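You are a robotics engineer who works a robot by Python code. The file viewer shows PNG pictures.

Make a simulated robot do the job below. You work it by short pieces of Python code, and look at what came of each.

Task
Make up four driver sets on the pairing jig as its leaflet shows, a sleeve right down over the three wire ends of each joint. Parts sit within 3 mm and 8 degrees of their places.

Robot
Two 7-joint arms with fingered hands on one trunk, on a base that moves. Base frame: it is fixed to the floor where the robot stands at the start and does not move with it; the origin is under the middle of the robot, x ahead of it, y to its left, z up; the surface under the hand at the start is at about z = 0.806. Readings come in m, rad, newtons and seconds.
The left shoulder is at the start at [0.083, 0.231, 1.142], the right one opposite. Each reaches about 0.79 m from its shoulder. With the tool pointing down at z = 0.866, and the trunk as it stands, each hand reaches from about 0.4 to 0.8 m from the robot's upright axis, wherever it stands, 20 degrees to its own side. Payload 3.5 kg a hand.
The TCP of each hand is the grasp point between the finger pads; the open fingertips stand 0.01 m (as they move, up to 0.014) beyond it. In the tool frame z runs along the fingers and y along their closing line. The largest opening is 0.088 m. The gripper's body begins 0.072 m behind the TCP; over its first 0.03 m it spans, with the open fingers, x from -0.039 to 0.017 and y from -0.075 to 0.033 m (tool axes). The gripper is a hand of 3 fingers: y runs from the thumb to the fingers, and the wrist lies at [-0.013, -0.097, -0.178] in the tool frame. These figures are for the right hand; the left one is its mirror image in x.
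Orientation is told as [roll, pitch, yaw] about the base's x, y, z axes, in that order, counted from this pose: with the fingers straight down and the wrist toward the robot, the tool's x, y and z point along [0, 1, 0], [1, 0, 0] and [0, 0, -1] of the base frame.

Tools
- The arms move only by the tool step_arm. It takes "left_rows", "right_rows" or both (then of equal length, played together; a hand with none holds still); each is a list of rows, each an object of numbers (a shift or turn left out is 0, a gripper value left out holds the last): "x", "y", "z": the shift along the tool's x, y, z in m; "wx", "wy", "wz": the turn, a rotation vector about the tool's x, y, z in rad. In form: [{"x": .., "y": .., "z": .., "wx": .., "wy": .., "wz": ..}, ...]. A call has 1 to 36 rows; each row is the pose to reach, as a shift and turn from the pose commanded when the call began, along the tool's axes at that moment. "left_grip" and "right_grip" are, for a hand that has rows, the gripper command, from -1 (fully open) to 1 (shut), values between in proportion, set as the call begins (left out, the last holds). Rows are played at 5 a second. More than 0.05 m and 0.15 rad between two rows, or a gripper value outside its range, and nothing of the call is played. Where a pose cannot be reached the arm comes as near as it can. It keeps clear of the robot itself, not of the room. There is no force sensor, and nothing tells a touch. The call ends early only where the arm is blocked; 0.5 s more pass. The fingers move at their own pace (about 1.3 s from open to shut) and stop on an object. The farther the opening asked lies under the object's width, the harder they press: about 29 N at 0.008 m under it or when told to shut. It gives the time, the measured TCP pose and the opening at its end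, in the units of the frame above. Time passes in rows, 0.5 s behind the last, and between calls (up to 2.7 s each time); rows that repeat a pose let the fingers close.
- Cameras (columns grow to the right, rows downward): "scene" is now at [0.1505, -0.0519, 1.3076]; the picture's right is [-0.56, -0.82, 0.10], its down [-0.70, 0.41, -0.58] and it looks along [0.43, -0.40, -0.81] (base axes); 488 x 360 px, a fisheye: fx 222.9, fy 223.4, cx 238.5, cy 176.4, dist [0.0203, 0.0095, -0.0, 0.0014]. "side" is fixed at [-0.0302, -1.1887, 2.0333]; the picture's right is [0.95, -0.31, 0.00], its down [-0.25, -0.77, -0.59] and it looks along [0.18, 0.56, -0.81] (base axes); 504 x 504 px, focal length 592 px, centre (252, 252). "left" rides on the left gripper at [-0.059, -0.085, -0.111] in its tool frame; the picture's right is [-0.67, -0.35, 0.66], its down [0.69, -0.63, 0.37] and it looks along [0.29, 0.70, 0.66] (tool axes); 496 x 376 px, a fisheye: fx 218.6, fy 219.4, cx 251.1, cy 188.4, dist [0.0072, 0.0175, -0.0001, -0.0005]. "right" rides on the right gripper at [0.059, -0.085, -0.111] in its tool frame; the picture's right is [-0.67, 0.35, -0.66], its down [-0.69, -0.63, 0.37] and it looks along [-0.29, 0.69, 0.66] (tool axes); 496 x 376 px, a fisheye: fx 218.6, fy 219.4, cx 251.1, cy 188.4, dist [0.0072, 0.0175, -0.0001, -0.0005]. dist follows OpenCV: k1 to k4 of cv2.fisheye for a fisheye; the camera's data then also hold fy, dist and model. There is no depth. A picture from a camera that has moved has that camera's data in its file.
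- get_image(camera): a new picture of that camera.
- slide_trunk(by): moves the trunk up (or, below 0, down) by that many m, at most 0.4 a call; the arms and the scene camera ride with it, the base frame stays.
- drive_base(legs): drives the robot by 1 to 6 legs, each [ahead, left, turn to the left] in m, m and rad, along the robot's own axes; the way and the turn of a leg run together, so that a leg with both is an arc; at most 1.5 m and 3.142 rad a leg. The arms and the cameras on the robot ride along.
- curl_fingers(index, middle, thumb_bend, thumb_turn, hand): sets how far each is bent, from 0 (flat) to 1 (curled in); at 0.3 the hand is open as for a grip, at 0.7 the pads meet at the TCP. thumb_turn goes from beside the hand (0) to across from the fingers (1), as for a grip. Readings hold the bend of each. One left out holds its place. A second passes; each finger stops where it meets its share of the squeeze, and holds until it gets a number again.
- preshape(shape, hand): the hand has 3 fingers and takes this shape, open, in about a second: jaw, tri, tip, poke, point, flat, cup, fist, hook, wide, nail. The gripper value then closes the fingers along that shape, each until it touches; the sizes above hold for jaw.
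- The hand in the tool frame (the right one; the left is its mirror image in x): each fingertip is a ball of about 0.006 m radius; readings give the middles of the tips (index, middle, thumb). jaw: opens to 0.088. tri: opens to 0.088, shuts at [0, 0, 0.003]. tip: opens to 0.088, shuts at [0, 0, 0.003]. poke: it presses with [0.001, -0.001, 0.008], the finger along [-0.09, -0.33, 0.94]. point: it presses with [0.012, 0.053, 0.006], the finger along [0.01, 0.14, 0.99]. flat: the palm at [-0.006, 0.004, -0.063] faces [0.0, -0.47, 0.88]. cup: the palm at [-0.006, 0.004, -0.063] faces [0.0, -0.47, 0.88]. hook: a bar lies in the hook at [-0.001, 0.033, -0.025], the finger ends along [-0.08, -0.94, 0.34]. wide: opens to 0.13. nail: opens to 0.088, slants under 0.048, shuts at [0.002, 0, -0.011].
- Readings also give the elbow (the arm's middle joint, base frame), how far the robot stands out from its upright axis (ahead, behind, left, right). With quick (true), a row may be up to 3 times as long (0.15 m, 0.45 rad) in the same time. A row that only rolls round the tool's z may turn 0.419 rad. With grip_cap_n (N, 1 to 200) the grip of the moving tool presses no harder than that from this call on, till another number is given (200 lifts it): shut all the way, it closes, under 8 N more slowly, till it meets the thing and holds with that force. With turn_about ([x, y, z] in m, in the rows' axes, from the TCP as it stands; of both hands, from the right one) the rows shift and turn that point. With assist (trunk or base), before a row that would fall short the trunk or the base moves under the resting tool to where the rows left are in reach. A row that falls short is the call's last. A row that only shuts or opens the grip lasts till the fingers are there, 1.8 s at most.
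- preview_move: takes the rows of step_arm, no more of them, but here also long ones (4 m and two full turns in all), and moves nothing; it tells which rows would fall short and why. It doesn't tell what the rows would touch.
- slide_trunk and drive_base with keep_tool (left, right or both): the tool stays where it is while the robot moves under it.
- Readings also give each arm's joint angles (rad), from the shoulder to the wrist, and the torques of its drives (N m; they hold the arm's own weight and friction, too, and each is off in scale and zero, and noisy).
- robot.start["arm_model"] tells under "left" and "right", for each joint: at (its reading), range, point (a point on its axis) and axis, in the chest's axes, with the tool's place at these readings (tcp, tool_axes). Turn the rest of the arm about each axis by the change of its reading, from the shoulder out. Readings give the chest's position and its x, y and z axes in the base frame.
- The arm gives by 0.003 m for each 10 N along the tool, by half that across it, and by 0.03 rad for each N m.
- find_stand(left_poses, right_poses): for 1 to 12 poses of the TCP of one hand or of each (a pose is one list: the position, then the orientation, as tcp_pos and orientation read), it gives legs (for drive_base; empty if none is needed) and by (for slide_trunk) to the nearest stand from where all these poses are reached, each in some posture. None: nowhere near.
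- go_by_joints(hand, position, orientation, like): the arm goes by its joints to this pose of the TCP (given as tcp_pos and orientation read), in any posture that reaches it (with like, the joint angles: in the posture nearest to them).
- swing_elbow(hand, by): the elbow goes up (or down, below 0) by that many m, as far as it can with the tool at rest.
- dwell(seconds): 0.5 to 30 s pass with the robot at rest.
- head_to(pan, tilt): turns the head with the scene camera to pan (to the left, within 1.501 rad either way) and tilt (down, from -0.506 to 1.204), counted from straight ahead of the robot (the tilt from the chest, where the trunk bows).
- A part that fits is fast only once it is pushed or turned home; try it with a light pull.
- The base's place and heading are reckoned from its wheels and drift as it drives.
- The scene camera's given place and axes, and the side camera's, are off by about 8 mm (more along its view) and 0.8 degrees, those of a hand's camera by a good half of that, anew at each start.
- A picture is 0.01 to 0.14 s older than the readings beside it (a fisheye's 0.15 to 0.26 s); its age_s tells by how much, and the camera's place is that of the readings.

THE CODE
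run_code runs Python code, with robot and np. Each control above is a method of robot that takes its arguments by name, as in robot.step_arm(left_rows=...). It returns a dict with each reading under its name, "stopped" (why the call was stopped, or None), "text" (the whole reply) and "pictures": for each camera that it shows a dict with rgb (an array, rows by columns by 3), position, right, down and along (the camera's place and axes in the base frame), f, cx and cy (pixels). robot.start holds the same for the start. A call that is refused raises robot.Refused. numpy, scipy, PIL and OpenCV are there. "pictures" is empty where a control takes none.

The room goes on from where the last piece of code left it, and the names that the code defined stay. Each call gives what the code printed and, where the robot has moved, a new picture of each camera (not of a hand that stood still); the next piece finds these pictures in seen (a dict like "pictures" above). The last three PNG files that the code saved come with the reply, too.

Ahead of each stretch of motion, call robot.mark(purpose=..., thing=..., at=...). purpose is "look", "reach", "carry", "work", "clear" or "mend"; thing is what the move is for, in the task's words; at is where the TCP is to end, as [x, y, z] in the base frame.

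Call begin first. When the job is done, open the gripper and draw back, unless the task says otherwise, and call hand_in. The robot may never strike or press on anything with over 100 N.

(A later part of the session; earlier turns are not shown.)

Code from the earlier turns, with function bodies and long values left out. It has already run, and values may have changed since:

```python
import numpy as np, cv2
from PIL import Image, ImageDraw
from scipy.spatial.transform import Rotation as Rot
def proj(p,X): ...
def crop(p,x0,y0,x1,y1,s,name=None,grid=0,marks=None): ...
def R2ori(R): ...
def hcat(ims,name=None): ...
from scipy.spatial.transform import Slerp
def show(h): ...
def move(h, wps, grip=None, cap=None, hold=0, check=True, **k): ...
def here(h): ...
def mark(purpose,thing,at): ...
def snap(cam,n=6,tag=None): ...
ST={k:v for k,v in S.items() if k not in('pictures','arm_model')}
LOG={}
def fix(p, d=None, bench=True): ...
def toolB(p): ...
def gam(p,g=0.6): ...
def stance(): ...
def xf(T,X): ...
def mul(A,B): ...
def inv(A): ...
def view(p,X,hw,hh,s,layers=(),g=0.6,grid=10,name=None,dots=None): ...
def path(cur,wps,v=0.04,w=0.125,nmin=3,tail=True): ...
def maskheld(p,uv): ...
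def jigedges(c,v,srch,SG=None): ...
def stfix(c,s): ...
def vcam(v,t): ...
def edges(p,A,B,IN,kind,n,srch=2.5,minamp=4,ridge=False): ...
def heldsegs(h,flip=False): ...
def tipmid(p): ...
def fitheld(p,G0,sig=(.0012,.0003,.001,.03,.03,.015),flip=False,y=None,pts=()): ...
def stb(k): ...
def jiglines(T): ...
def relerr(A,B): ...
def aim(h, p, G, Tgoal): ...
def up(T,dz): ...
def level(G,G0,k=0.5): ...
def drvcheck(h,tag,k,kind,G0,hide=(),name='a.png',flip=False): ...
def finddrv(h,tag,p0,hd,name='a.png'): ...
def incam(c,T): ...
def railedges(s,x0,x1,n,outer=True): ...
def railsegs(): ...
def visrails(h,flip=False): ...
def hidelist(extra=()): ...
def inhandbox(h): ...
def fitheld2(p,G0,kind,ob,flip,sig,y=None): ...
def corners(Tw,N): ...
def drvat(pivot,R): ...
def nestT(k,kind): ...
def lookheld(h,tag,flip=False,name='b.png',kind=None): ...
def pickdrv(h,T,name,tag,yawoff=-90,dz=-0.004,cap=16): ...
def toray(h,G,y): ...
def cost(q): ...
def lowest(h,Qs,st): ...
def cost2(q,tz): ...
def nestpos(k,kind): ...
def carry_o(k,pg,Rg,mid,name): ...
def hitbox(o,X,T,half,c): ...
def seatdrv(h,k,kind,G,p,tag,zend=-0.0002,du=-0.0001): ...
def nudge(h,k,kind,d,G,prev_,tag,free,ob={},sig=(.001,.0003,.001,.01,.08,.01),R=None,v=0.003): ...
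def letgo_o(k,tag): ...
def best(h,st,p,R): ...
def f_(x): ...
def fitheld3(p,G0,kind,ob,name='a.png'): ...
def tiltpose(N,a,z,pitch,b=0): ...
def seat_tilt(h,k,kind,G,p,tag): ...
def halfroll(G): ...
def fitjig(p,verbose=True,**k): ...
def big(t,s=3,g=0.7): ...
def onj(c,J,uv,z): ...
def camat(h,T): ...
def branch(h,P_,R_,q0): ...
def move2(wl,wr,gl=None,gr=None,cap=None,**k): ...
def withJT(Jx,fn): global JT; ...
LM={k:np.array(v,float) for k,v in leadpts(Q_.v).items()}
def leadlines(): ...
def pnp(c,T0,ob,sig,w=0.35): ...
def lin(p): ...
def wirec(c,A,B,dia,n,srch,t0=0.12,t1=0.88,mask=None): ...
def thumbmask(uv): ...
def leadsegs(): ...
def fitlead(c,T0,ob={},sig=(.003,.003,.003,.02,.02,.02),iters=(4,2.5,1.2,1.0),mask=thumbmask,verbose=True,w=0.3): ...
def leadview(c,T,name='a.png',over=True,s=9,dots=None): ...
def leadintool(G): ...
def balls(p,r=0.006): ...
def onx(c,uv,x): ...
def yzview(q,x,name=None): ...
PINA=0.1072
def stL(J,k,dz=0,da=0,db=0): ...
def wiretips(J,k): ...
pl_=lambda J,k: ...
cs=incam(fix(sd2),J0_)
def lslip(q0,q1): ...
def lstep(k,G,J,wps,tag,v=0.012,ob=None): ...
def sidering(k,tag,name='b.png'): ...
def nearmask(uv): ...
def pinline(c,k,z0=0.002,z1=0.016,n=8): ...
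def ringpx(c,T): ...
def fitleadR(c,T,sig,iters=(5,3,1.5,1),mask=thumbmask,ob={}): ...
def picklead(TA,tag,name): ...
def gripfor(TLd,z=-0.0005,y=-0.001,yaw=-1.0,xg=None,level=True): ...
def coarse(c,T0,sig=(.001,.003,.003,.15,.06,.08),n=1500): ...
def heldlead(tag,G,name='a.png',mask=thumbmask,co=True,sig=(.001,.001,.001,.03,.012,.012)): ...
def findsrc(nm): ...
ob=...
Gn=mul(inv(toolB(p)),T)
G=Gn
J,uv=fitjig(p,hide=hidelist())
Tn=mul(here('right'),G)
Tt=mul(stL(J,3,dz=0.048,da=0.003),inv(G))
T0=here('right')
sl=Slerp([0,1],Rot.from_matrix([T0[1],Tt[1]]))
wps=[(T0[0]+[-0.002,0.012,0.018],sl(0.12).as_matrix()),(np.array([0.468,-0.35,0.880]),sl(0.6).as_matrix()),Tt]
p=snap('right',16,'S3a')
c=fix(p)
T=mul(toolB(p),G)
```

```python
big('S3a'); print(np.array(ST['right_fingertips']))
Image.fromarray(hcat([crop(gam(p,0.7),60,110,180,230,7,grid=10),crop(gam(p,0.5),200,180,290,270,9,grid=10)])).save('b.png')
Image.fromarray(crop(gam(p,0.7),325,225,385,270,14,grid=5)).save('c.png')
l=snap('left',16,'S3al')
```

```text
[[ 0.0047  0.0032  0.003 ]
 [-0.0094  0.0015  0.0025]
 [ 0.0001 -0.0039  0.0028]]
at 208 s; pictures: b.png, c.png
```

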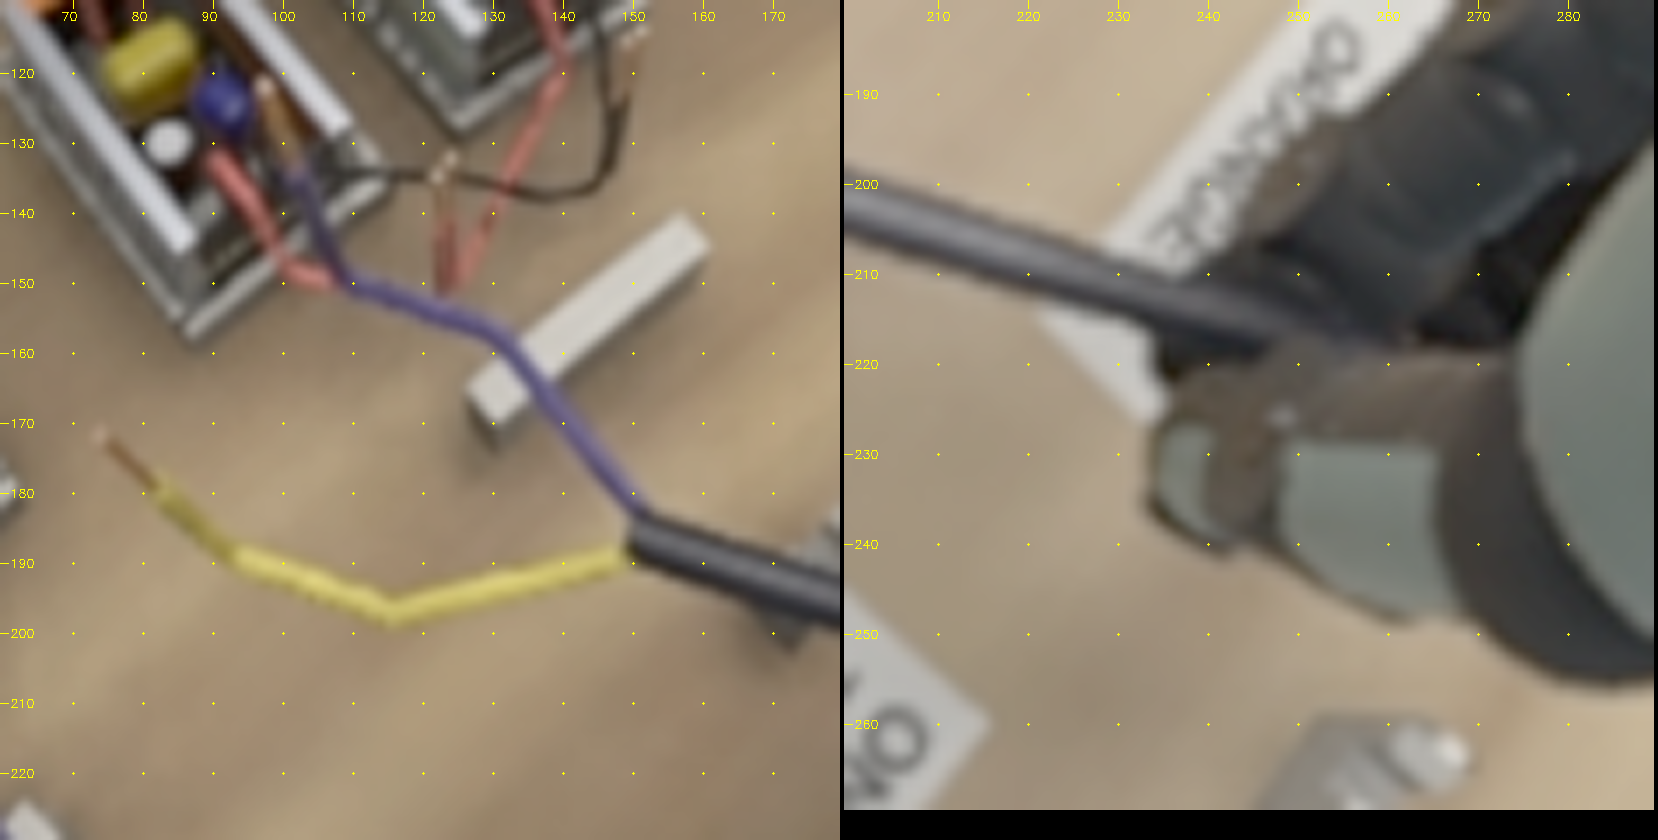

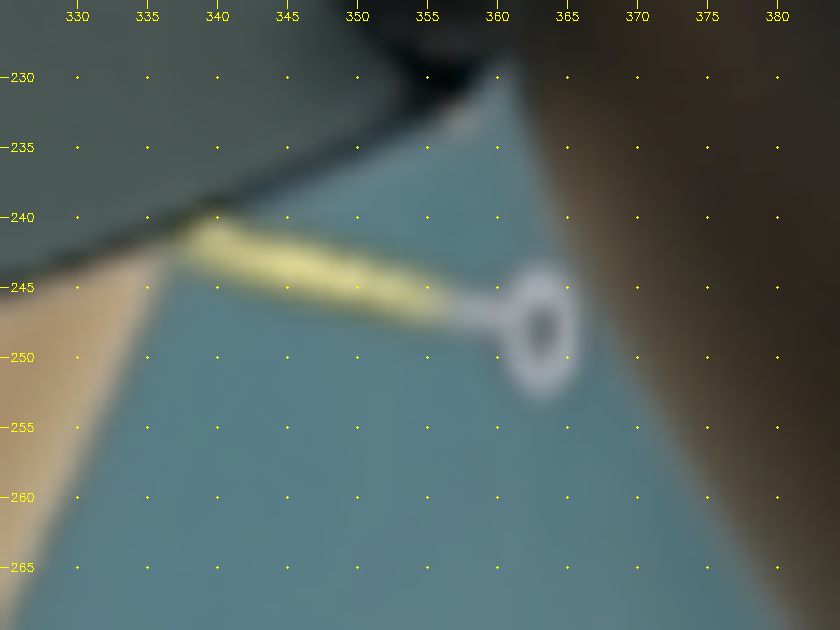

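```python
ob=dict(ring=np.array((363.1,248.0)),yt=np.array((73.7,171.7)),pt=np.array((97.5,122.0)),yb=np.array((93,188.7)),pb=np.array((108.7,150)),sh0=np.array((150.3,186.7)),ye=np.array((115.5,197.3)),pe=np.array((130.5,157)))
T0=mul(toolB(p),G)
T1=pnp(c,T0,ob,(.01,.01,.01,.5,.5,.5))
print(type(T1))
T1=T1 if isinstance(T1[0],np.ndarray) and T1[0].shape==(3,) else T1[0]
T,uv=fitlead(c,T1,ob,sig=(.002,.002,.002,.1,.05,.05),iters=(2,1.5,1),w=0.5)
Gn=mul(inv(toolB(p)),T); leadintool(Gn); leadview(c,T,dots=uv)
J,_=fitjig(p,hide=hidelist()); print(relerr(T,stL(J,3)))
print({k:xf(inv(J),xf(T,v)).round(4).tolist() for k,v in LM.items()})
cl_=fix(l); view(cl_,xf(T,(-0.11,0,0)),90,70,8,[([xf(T,x) for x in leadlines()],(0,255,255))],name='b.png')
```

```text
res [[0.3, 0.1], [0.8, 0.1], [0.3, 0.2], [-0.4, 0.2], [-0.3, -0.3], [0.3, -0.4], [-0.4, -0.3], [-0.6, 0.3]] d [-2.47  3.89  5.48  4.54 -2.61 27.8 ] sd [0.19 0.15 0.36 0.29 0.24 0.11]
<class 'tuple'>
lead n 60 rms/sig 0.96 d [ 0.24 -0.08  0.52  0.19  0.43  0.09] sd [0.12 0.1  0.33 0.23 0.22 0.07] {'ring': [0.4, 0.2], 'yt': [0.5, 0.8], 'pt': [0.1, 0.1], 'yb': [-0.6, 0.3], 'pb': [-0.4, -0.6], 'sh0': [0.6, -0.3], 'ye': [-0.4, -0.1], 'pe': [-0.5, 0.1]}
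grip point in tool [  0.98   0.16 -10.28] turn [-17.55  -9.78 -23.43] ring [-100.3    40.91  -35.33]
jig n 323 mad 0.39 d [-1.3   1.7   0.73  0.   -0.52 -0.31] sd [0.04 0.05 0.13 0.04 0.06 0.03]
[-12.84  57.19  59.16   4.1   -3.13  27.89]
{'ring': [0.0944, 0.0071, 0.0727], 'sh1': [0.0522, -0.0152, 0.0701], 'sh0': [-0.0632, -0.0763, 0.0629], 'pe': [-0.084, -0.0738, 0.0628], 'pb': [-0.0963, -0.0803, 0.0621], 'pt': [-0.0967, -0.0832, 0.0939], 'ye': [-0.0728, -0.0948, 0.0611], 'yb': [-0.0851, -0.1013, 0.0604], 'yt': [-0.0855, -0.1041, 0.0922], 'tail': [0.0794, 0.0123, 0.0728]}
at 208 s; pictures: a.png, b.png
```

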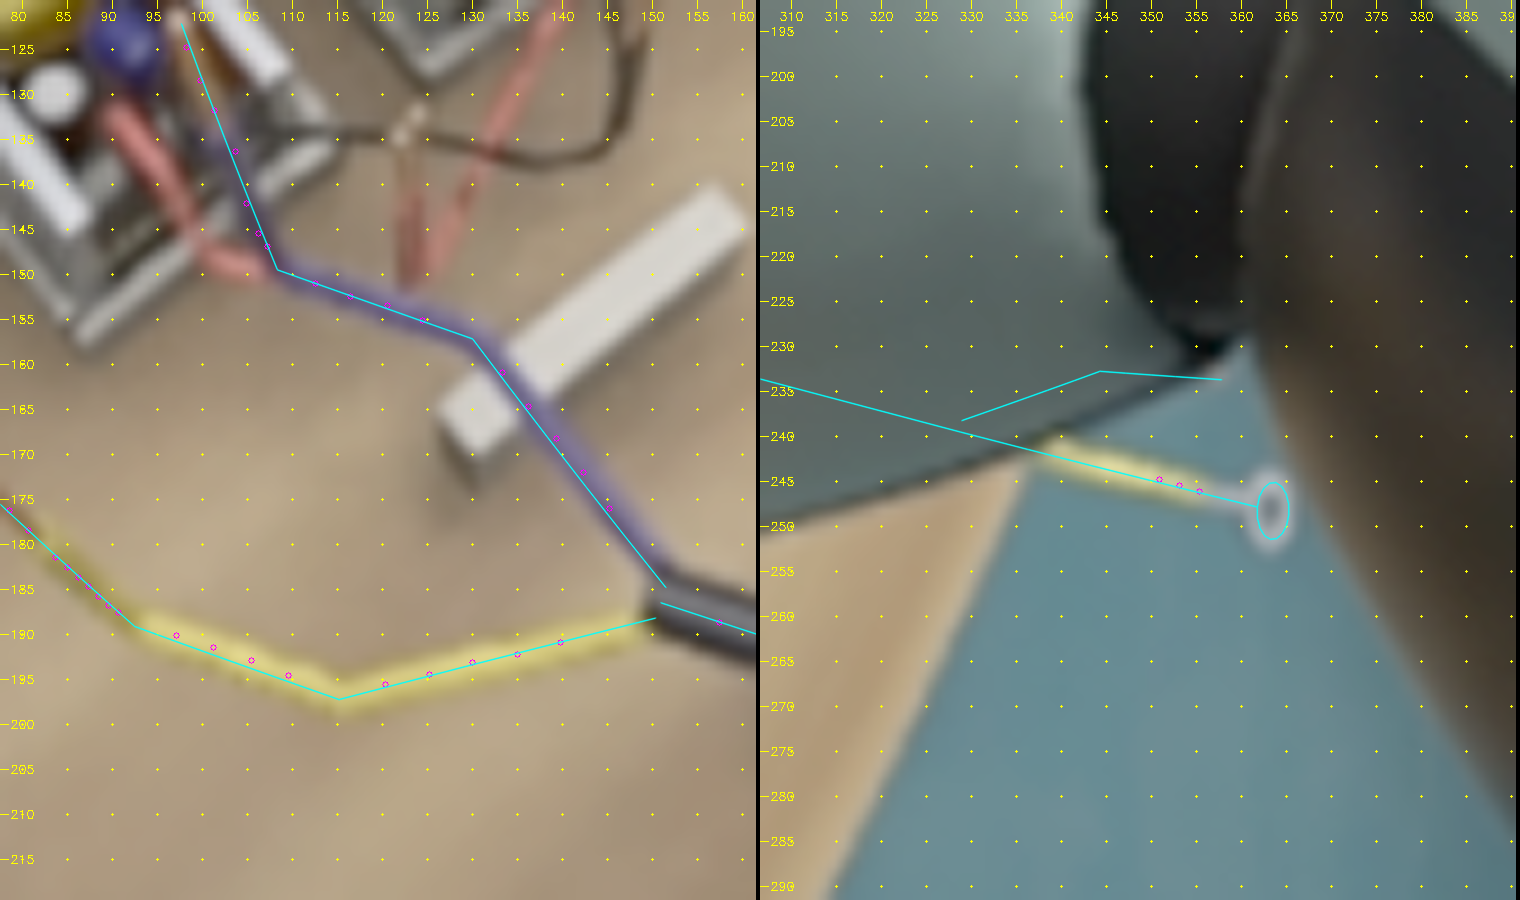

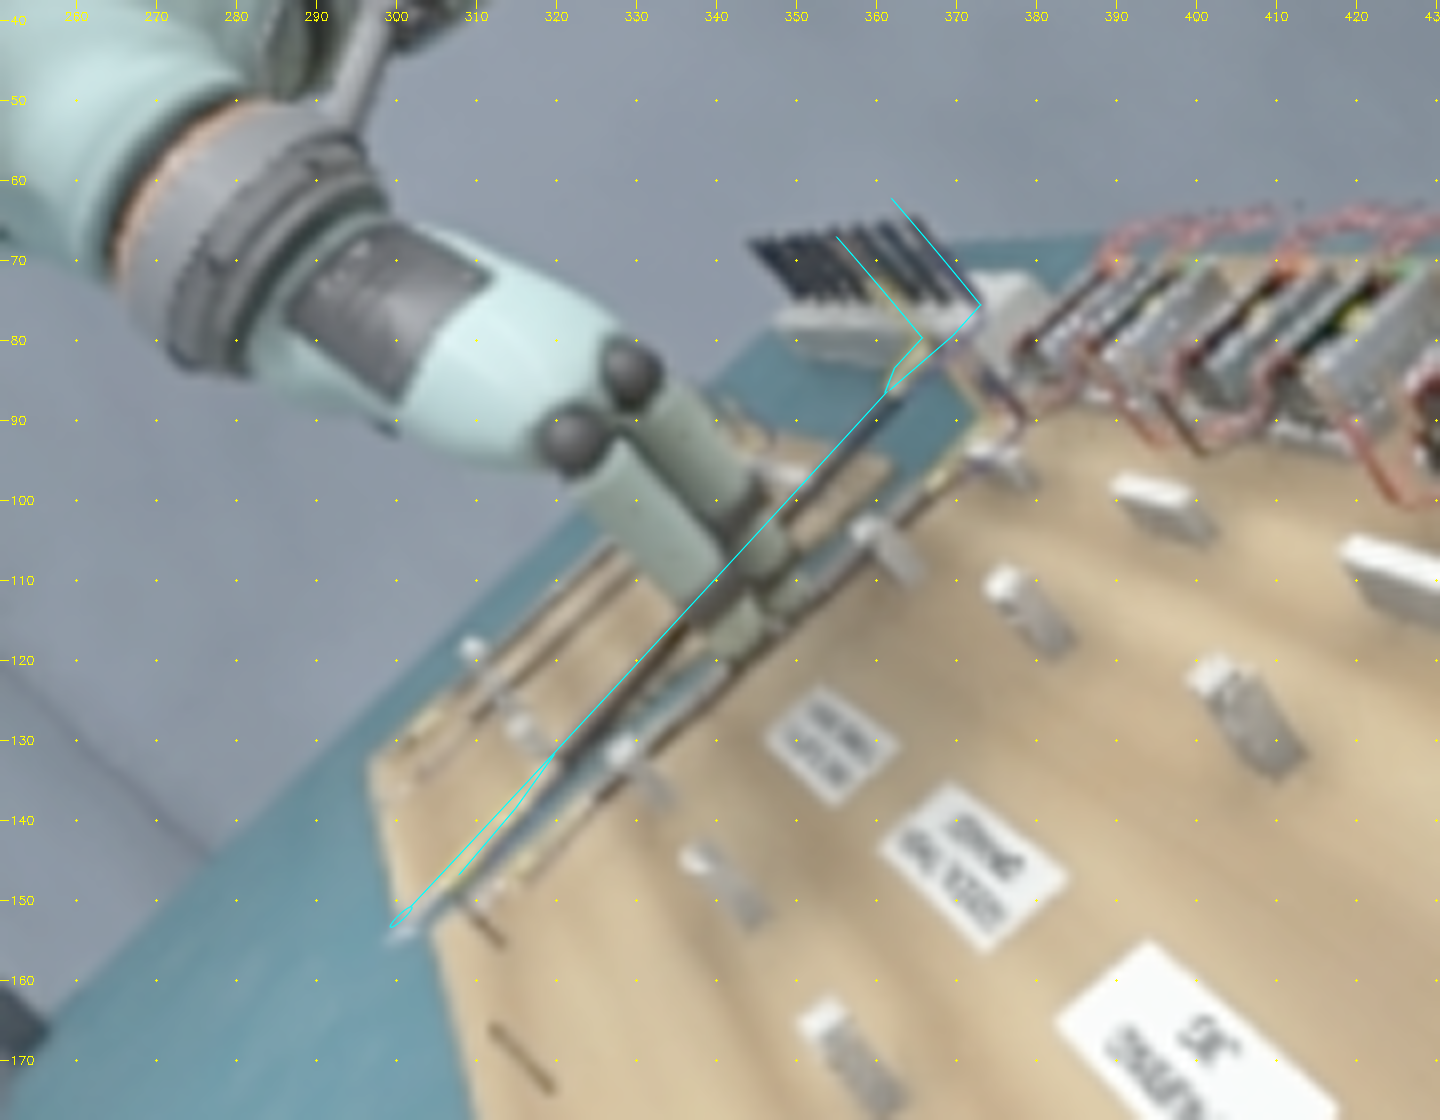

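```python
G=Gn
Tt=mul(stL(J,3,dz=0),inv(G)); print(Tt[0].round(4),np.degrees(R2ori(Tt[1])).round(1),branch('right',Tt[0],Tt[1],np.array(ST['right_joint angles'])))
for t in np.array(ST['right_fingertips']): print((xf(inv(J),xf(Tt,t))*1e3).round(1))
for t in [(0.005,0.011,0.003),(-0.009,0.011,0.003),(0,-0.011,0.003)]: print('open',(xf(inv(J),xf(Tt,t))*1e3).round(1))
print(ST.keys()); print({k:v for k,v in ST.items() if 'bend' in k or 'finger' in k})
```

```text
[ 0.4508 -0.2964  0.8178] [ 5.7 18.8 67.4] (array([ 1.21,  0.41, -0.91,  1.34, -2.45,  1.68,  2.44]), np.float64(0.41))
[-10.  -49.3   0.4]
[  2.2 -56.5  -0. ]
[ -8.4 -57.4   2.4]
open [ -7.5 -42.4  -2.1]
open [  5.2 -48.2  -3.5]
open [-10.9 -63.6   4.6]
dict_keys(['stopped', 'text', 't', 'left_tcp_pos', 'left_orientation', 'left_opening', 'left_shape', 'left_bend', 'left_fingertips', 'left_joint angles', 'left_joint torques', 'left_elbow', 'right_tcp_pos', 'right_orientation', 'right_opening', 'right_shape', 'right_bend', 'right_fingertips', 'right_joint angles', 'right_joint torques', 'right_elbow', 'trunk travel left (down, up)', 'robot x, y, heading', 'stands out', 'chest position', 'chest axes', 'head pan, tilt', "right joints allow a turn about the tool's z of", "left joints allow a turn about the tool's z of"])
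{'left_bend': [0.57, 0.57, 0.56, 1.0], 'left_fingertips': [[-0.0047, 0.0194, 0.0042], [0.0098, 0.0198, 0.0033], [-0.0004, -0.022, 0.0018]], 'right_bend': [0.71, 0.71, 0.71, 1.0], 'right_fingertips': [[0.0047, 0.0032, 0.003], [-0.0094, 0.0015, 0.0025], [0.0001, -0.0039, 0.0028]]}
at 208 s; pictures: none, as the robot has not moved
```

```python
def stLp(J,k,dz=0,da=0,db=0,roll=0,pitch=0,yaw=0):
    T=stL(J,k,dz*1e-3,da*1e-3,db*1e-3); return (T[0],T[1]@Rot.from_euler('xyz',[roll,pitch,yaw],degrees=True).as_matrix())
Tt=mul(stLp(J,3,34,2.5,-0.5,3,1.5),inv(G)); T0=here('right'); sl=Slerp([0,1],Rot.from_matrix([T0[1],Tt[1]]))
wps=[(T0[0]*0.35+Tt[0]*0.65+[0.002,0,0.005],sl(0.8).as_matrix()),Tt]
for P_,R_ in path(T0,wps,v=0.012,w=0.06):
    T=mul(inv(J),mul((P_,R_),G)); print(*[(xf(T,LM[k])*1e3).round(0) for k in('ring','yb','pb')])
mark('carry','lead',Tt[0])
r=move('right',wps,v=0.012,w=0.06)
p=snap('right',16,'S3b'); c=fix(p); T=mul(toolB(p),G); leadview(c,T); print(np.array(ST['right_fingertips']))
```

```text
[96.  5. 72.] [-86. -99.  61.] [-97. -78.  62.]
[101.  -3.  70.] [-89. -93.  62.] [-98. -71.  63.]
[105. -12.  68.] [-91. -87.  62.] [-99. -64.  64.]
[108. -21.  65.] [-94. -81.  62.] [-99. -58.  64.]
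[110. -31.  62.] [-96. -74.  62.] [-99. -51.  63.]
[111. -41.  58.] [-97. -68.  60.] [-99. -44.  62.]
[110. -47.  51.] [-99. -64.  55.] [-100.  -40.   56.]
[110. -50.  48.] [-100.  -63.   53.] [-100.  -39.   54.]
[110. -51.  48.] [-100.  -62.   52.] [-100.  -39.   54.]
[110. -51.  47.] [-100.  -62.   52.] [-100.  -39.   54.]
right bench [ 0.4524 -0.2964  0.855 ] rpy [ 8.2 16.6 68.3] open 0.0 q [1.31, 0.51, -0.98, 1.41, -2.25, 1.63, 2.51] elb [ 0.29 -0.58  1.03]
[[ 0.0047  0.0032  0.003 ]
 [-0.0094  0.0015  0.0025]
 [ 0.0001 -0.0039  0.0028]]
at 210 s; pictures: scene, right, side, a.png
```

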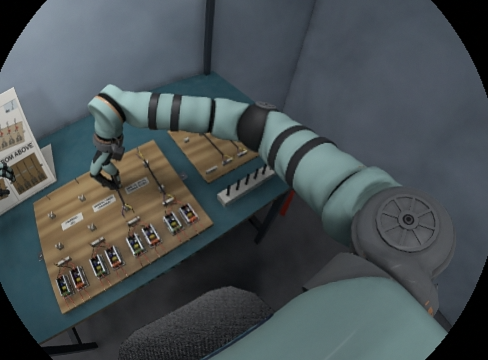

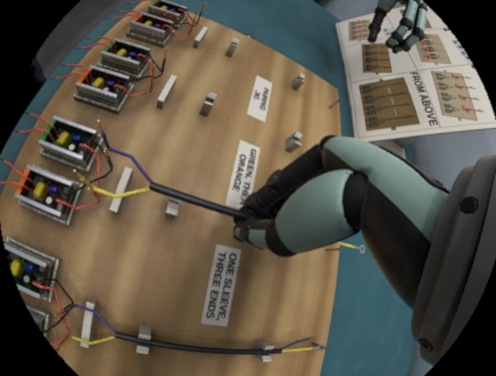

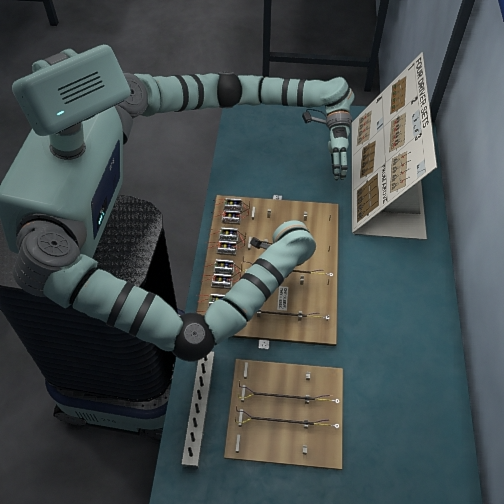

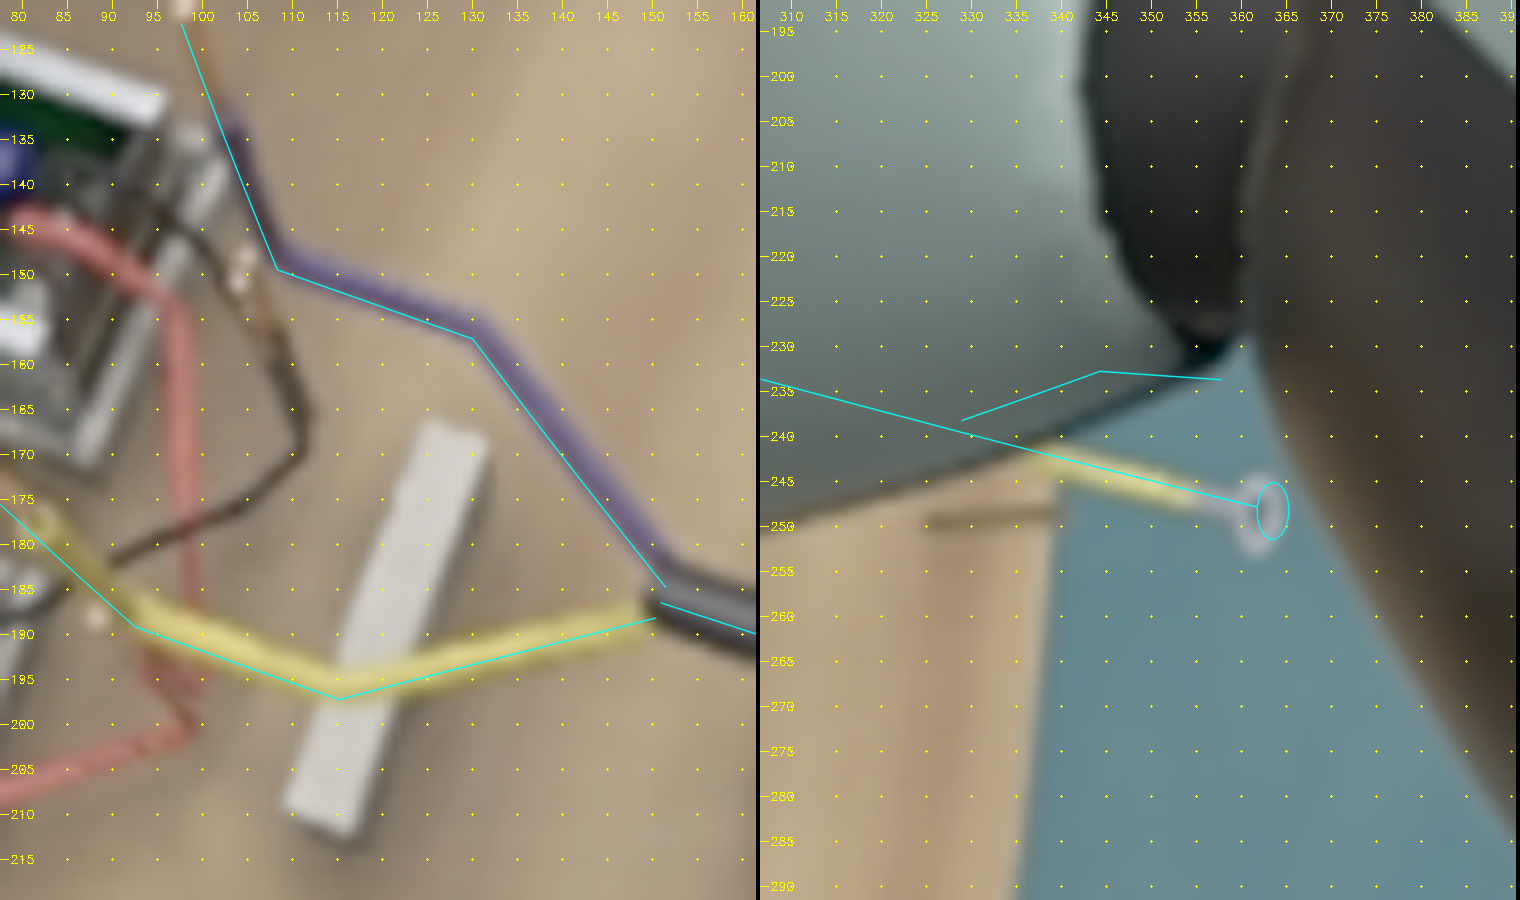

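```python
def mask3(uv): return thumbmask(uv) or (uv[0]>225 and uv[0]<342)
T,uv=fitleadR(c,T,(.001,.001,.001,.03,.02,.02),iters=(2.5,1.5,1),mask=mask3,ob=dict(pt=np.array((98,120.3))))
G=mul(inv(toolB(p)),T); leadintool(G); leadview(c,T,dots=uv)
J,_=fitjig(p,hide=hidelist()); print(relerr(T,stL(J,3)))
s=snap('side',16,'S3bs'); Tj=mul(inv(J),T); u=proj(cs,Tj[0]); print('ring pred in side',u, 'pin',proj(cs,np.array([(PINA,stb(3),z) for z in(0,0.0135,0.0225)])).round(2).tolist())
x,y=int(u[0]),int(u[1]); Image.fromarray(crop(gam(s,1.0),x-14,y-9,x+10,y+14,28,grid=2)).save('b.png')
l=snap('left',16,'S3bl'); Jl,_=fitjig(l,hide=hidelist()); cl3=incam(fix(l),Jl)
view(cl3,(PINA-0.01,stb(3),0.025),24,22,24,[([xf(Tj,x) for x in leadlines()],(0,255,255)),([np.array([(PINA,stb(3),0),(PINA,stb(3),0.0225)])],(255,0,0))],name='c.png',grid=5);
```

```text
ring px [361.8 248.6] 44.6
lead n 43 rms/sig 1.34 d [ 0.06  0.15 -0.6   0.36  1.05  0.29] sd [0.15 0.08 0.24 0.26 0.17 0.06] {'pt': [0.2, 0.0], 'ring': [0.1, 0.0]}
grip point in tool [  1.05   0.18 -10.18] turn [-17.43  -8.93 -23.38] ring [-100.51   41.16  -33.62]
jig n 387 mad 0.33 d [-1.24  3.25  0.72 -0.13 -0.33 -0.44] sd [0.03 0.04 0.13 0.04 0.05 0.02]
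[ 1.75 -1.62 33.64  3.16  2.05  0.11]
ring pred in side [330.56882233 273.96839837] pin [[327.8, 284.02], [328.37, 281.02], [328.76, 279.0]]
jig n 140 mad 0.27 d [-0.66  2.41  2.01  0.56 -0.16  0.12] sd [0.23 0.36 0.44 0.09 0.09 0.07]
at 210 s; pictures: a.png, b.png, c.png
```

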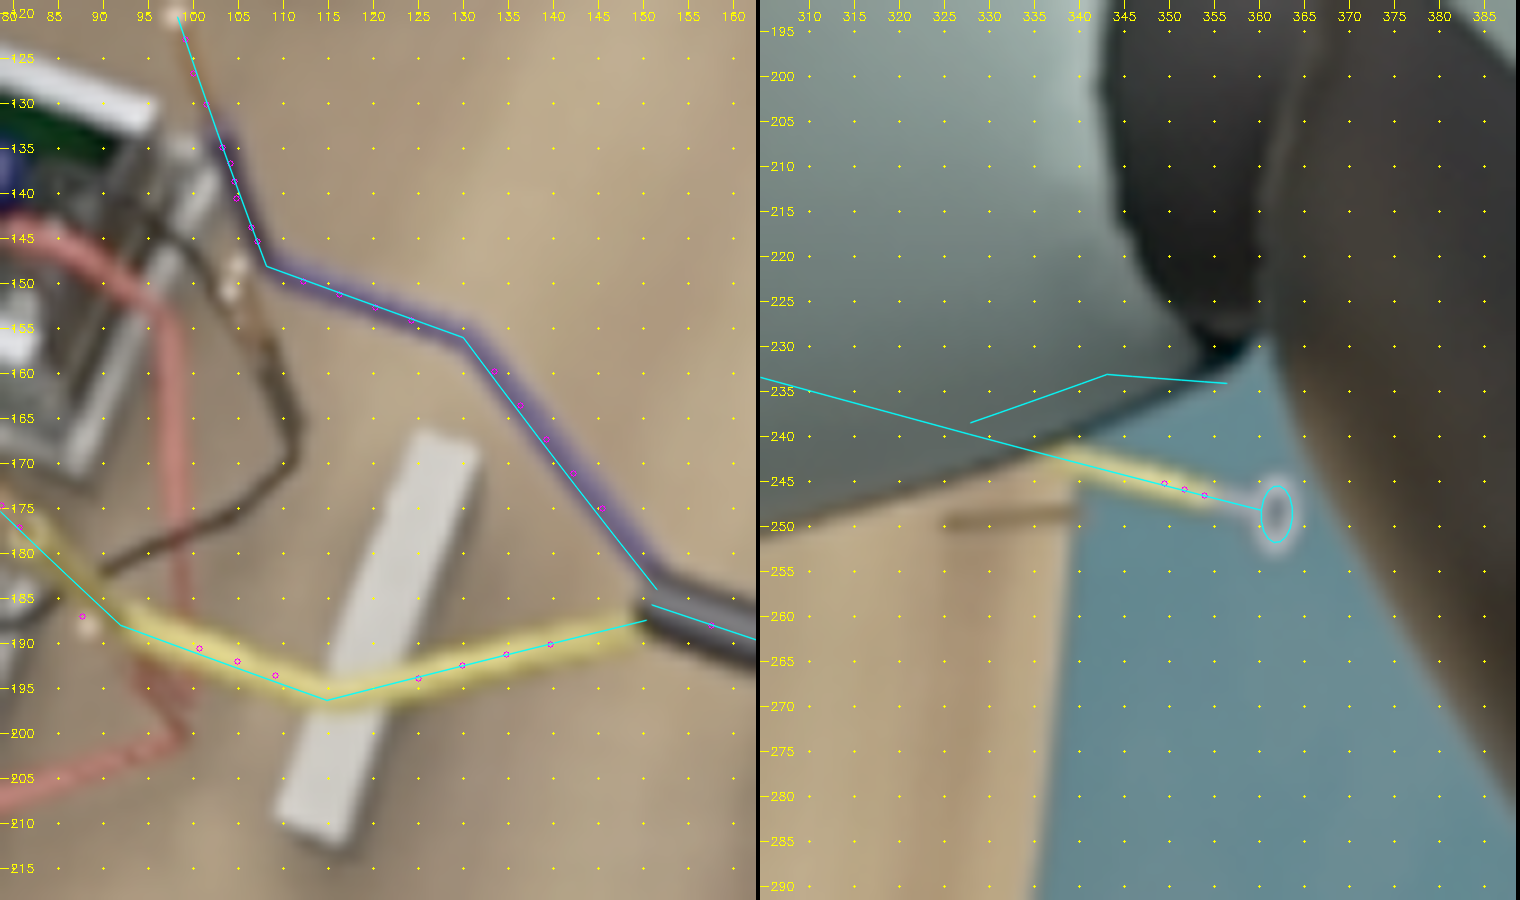

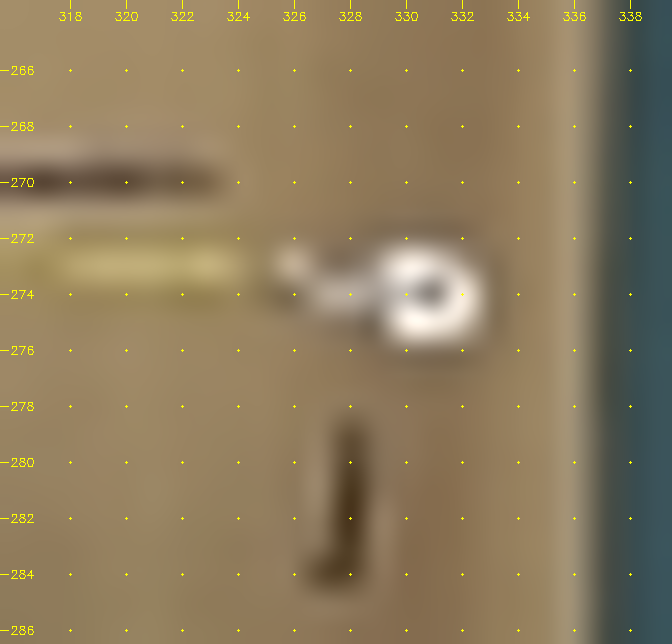

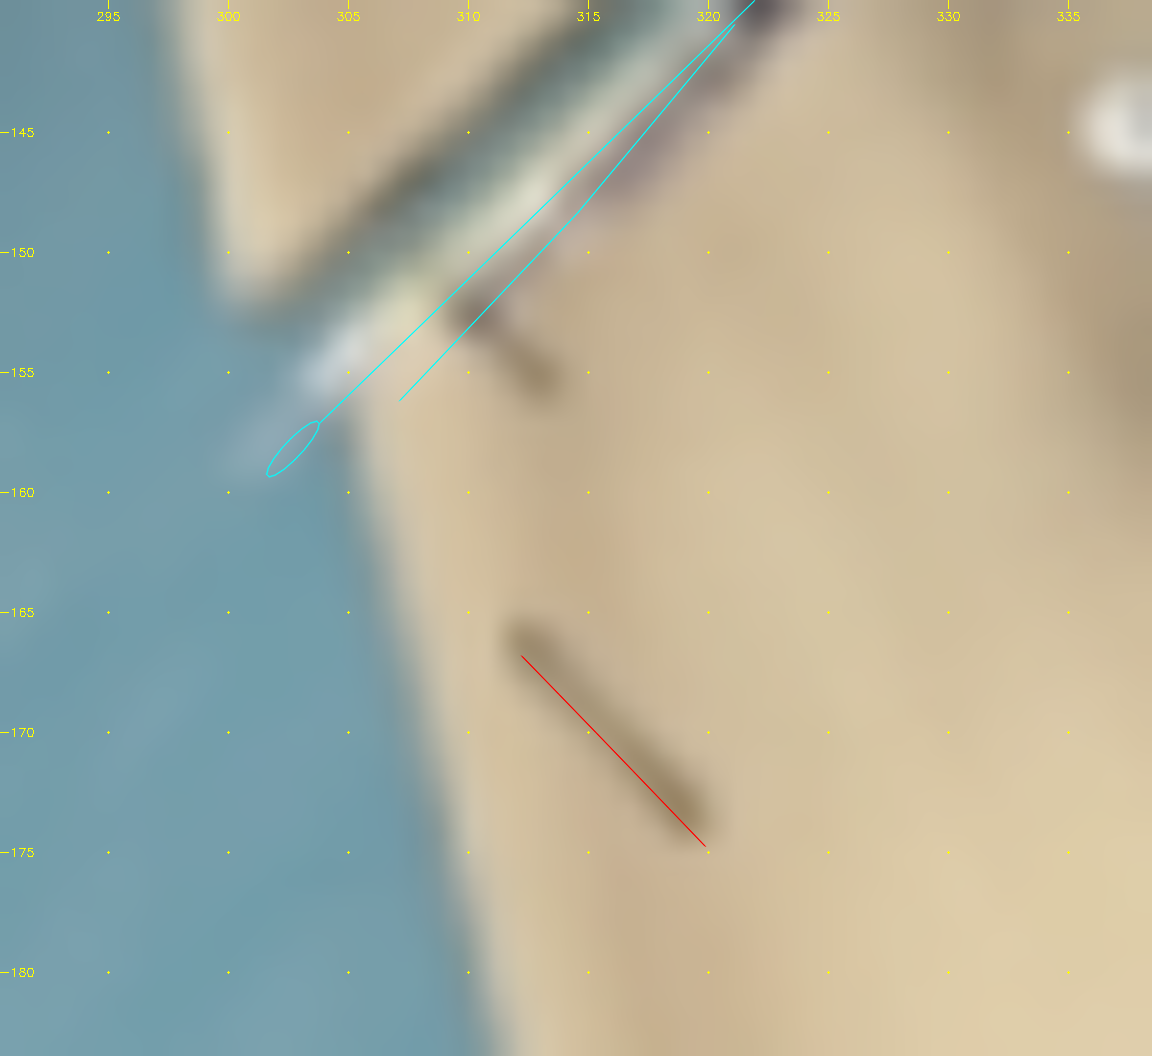

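```python
def lstep2(k,G,J,wps,tag,v=0.012,mask=mask3,ob={},fit=True):
    move('right',[mul(stLp(J,k,*w),inv(G)) for w in wps],v=v,w=0.04)
    return lcheck(k,G,tag,mask,ob,fit)
def lcheck(k,G,tag,mask=mask3,ob={},fit=True):
    q=snap('right',16,tag); c=fix(q); T=mul(toolB(q),G); J2,_=fitjig(q,hide=hidelist()); print('no slip',relerr(T,stL(J2,k))); uv=None
    if fit:
        T,uv=fitleadR(c,T,(.0007,.0007,.0007,.02,.012,.012),iters=(2,1.5,1),mask=mask,ob=ob); G=mul(inv(toolB(q)),T); leadintool(G); print('refit',relerr(T,stL(J2,k)))
    L=[([xf(T,l) for l in leadlines()],(0,255,255)),([xf(J2,np.array([(PINA,stb(k),0),(PINA,stb(k),0.0225)]))],(255,0,0))]
    Image.fromarray(hcat([view(c,xf(T,(-0.195,0,0.012)),42,50,9,L,grid=5,dots=uv),view(c,xf(T,(-0.004,0,-0.006)),22,25,18,L[1:],grid=5)])).save('a.png')
    Tj=mul(inv(J2),T); s=snap('side',16,tag+'s'); u=proj(cs,np.array([PINA,stb(k),0.02])); x,y=int(u[0]),int(u[1]); A=crop(gam(s,1.0),x-12,y-10,x+10,y+10,32,grid=2)
    print('side: ring pred',proj(cs,Tj[0]).round(2),'pin',proj(cs,np.array([(PINA,stb(k),z) for z in(0,0.0135,0.0225)])).round(2).tolist())
    l=snap('left',16,tag+'l'); cl3=incam(fix(l),Jl)
    B=view(cl3,(PINA-0.003,stb(k),0.018),16,16,20,[],grid=5); print('left: ring pred',proj(cl3,Tj[0]).round(2),'pin',proj(cl3,np.array([(PINA,stb(k),z) for z in(0,0.0135,0.0225)])).round(2).tolist())
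    Image.fromarray(hcat([A,B])).save('b.png')
    return q,J2,G
def mask3n(uv): return mask3(uv) or uv[0]<113
mark('carry','lead',mul(stLp(J,3,13),inv(G))[0])
p,J,G2=lstep2(3,G,J,[(22,1.0,-0.6,3,1.7),(13,-0.6,-0.5,3,1.7)],'S3c',mask=mask3n)
```

```text
right bench [ 0.4505 -0.2938  0.8326] rpy [ 7.8 16.9 68.3] open 0.0 q [1.28, 0.49, -0.99, 1.4, -2.27, 1.59, 2.52] elb [ 0.29 -0.57  1.02]
jig n 388 mad 0.33 d [-1.57  3.47 -0.22 -0.46 -0.54 -0.09] sd [0.03 0.04 0.1  0.03 0.04 0.02]
no slip [ 0.09 -0.53 11.81  3.05  1.99 -0.08]
ring px [362.1 248.6] 48.5
lead n 22 rms/sig 0.74 d [ 0.01  0.29 -0.12 -0.03  0.23  0.29] sd [0.2  0.16 0.5  1.06 0.29 0.12] {'ring': [-0.0, 0.2]}
grip point in tool [ 0.7   0.46 -9.82] turn [-16.89  -9.25 -23.2 ] ring [-100.91   41.14  -33.6 ]
refit [ 0.43 -0.71 11.75  2.46  1.78 -0.18]
side: ring pred [329.05 278.64] pin [[327.8, 284.02], [328.37, 281.02], [328.76, 279.0]]
left: ring pred [311.06 165.85] pin [[319.87, 174.75], [315.33, 170.03], [312.23, 166.83]]
at 211 s; pictures: scene, right, side, a.png, b.png
```

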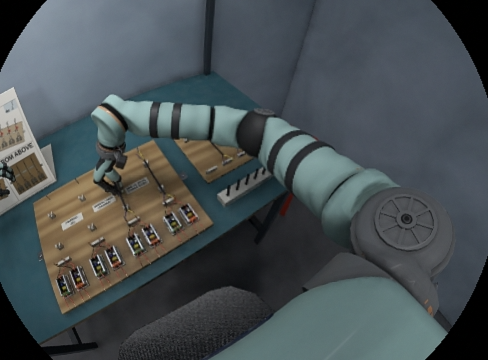

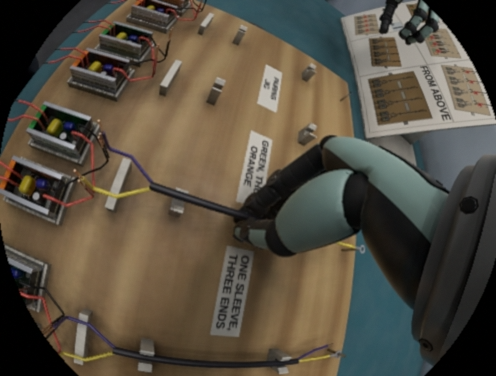

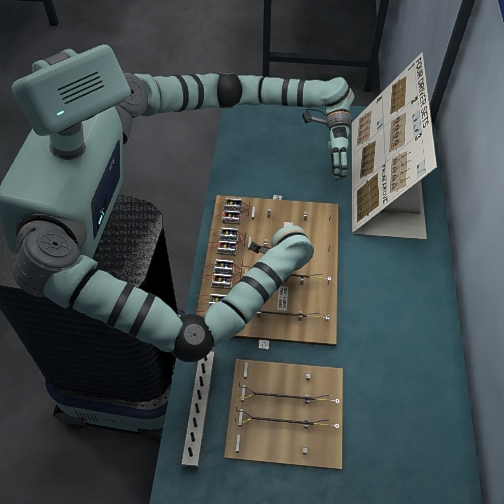

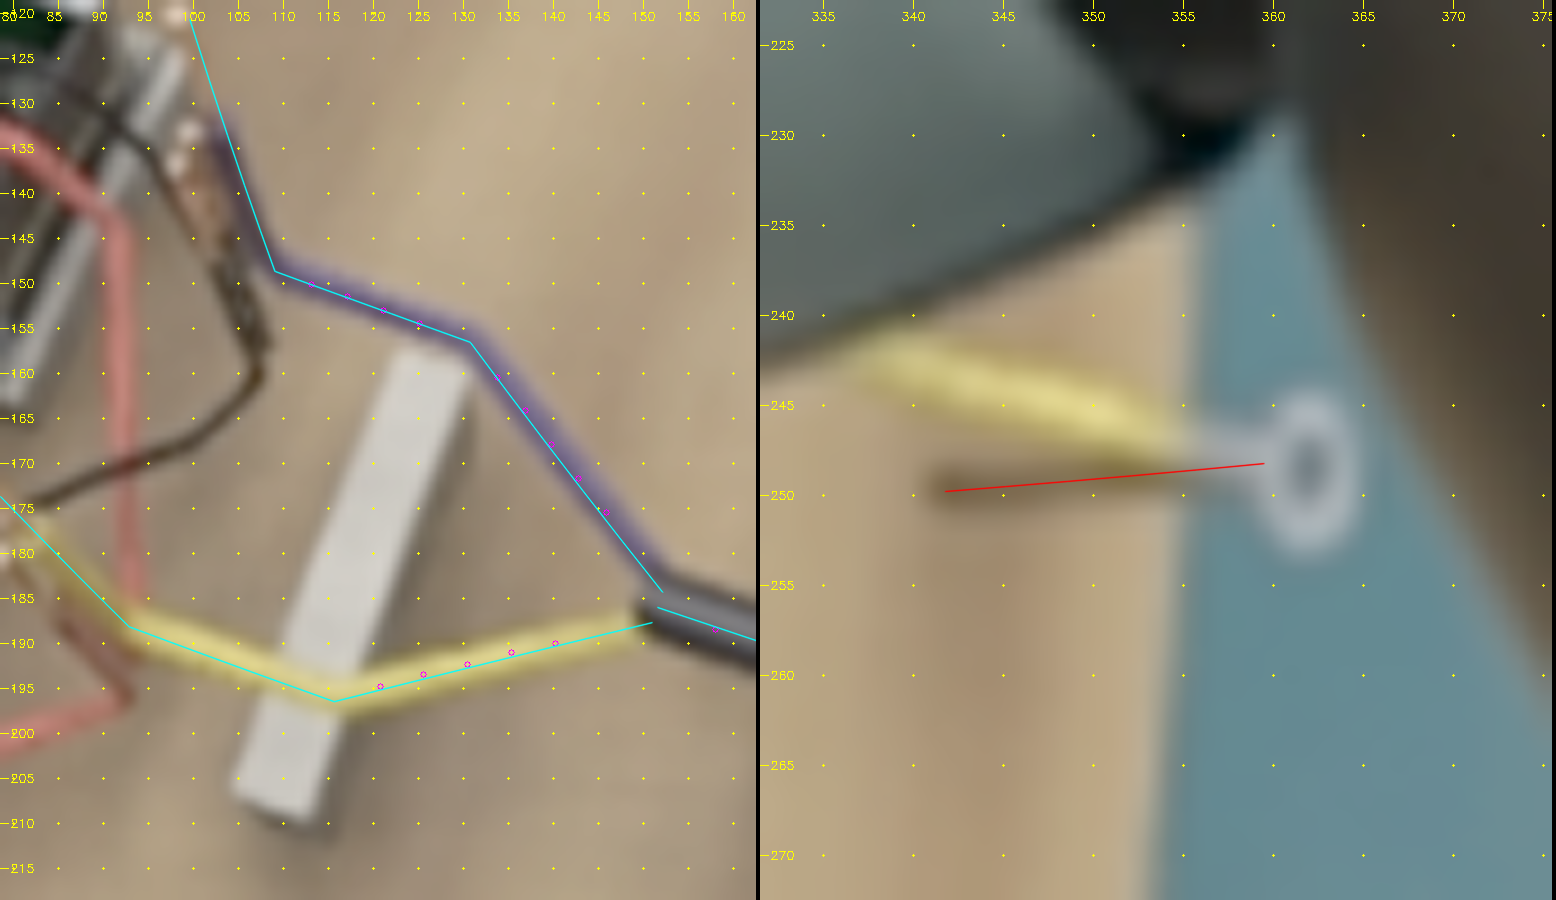

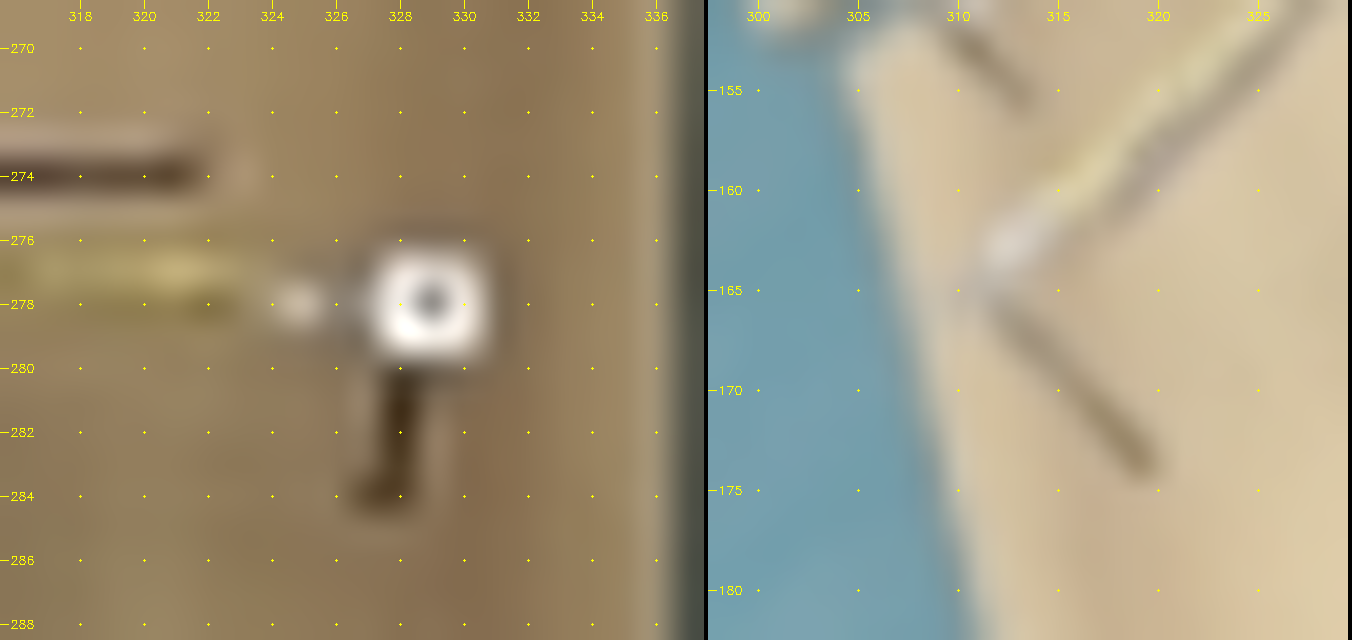

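```python
p,J,G2=lstep2(3,G,J,[(10.8,-1.0,-0.25,3,2.0)],'S3d',mask=mask3n,ob=dict(pt=np.array((98,120.3)),yb=np.array((92,187.8)),pb=np.array((108,148.1))))
```

```text
right bench [ 0.4496 -0.2968  0.8316] rpy [ 7.7 16.9 68.2] open 0.0 q [1.28, 0.49, -0.99, 1.4, -2.27, 1.59, 2.52] elb [ 0.29 -0.58  1.01]
jig n 388 mad 0.35 d [-1.23  0.77  0.33 -0.28 -0.5  -0.19] sd [0.03 0.04 0.1  0.03 0.04 0.02]
no slip [-1.17 -0.34 10.56  2.78  1.87 -0.04]
ring px [361.5 249.9] 45.4
lead n 22 rms/sig 2.02 d [-0.19 -0.14 -0.18 -0.38 -0.23 -0.1 ] sd [0.22 0.11 0.32 0.39 0.24 0.09] {'pt': [-0.1, -0.0], 'yb': [-0.0, -1.0], 'pb': [0.4, -1.2], 'ring': [0.0, -0.2]}
grip point in tool [ 1.12 -0.   -9.98] turn [-18.74  -8.57 -23.03] ring [-100.83   40.18  -33.1 ]
refit [-1.35 -1.44 10.31  4.07  1.93 -0.52]
side: ring pred [328.24 279.16] pin [[327.8, 284.02], [328.37, 281.02], [328.76, 279.0]]
left: ring pred [312.21 165.55] pin [[319.86, 174.7], [315.32, 169.97], [312.22, 166.77]]
at 211 s; pictures: scene, side, a.png, b.png
```

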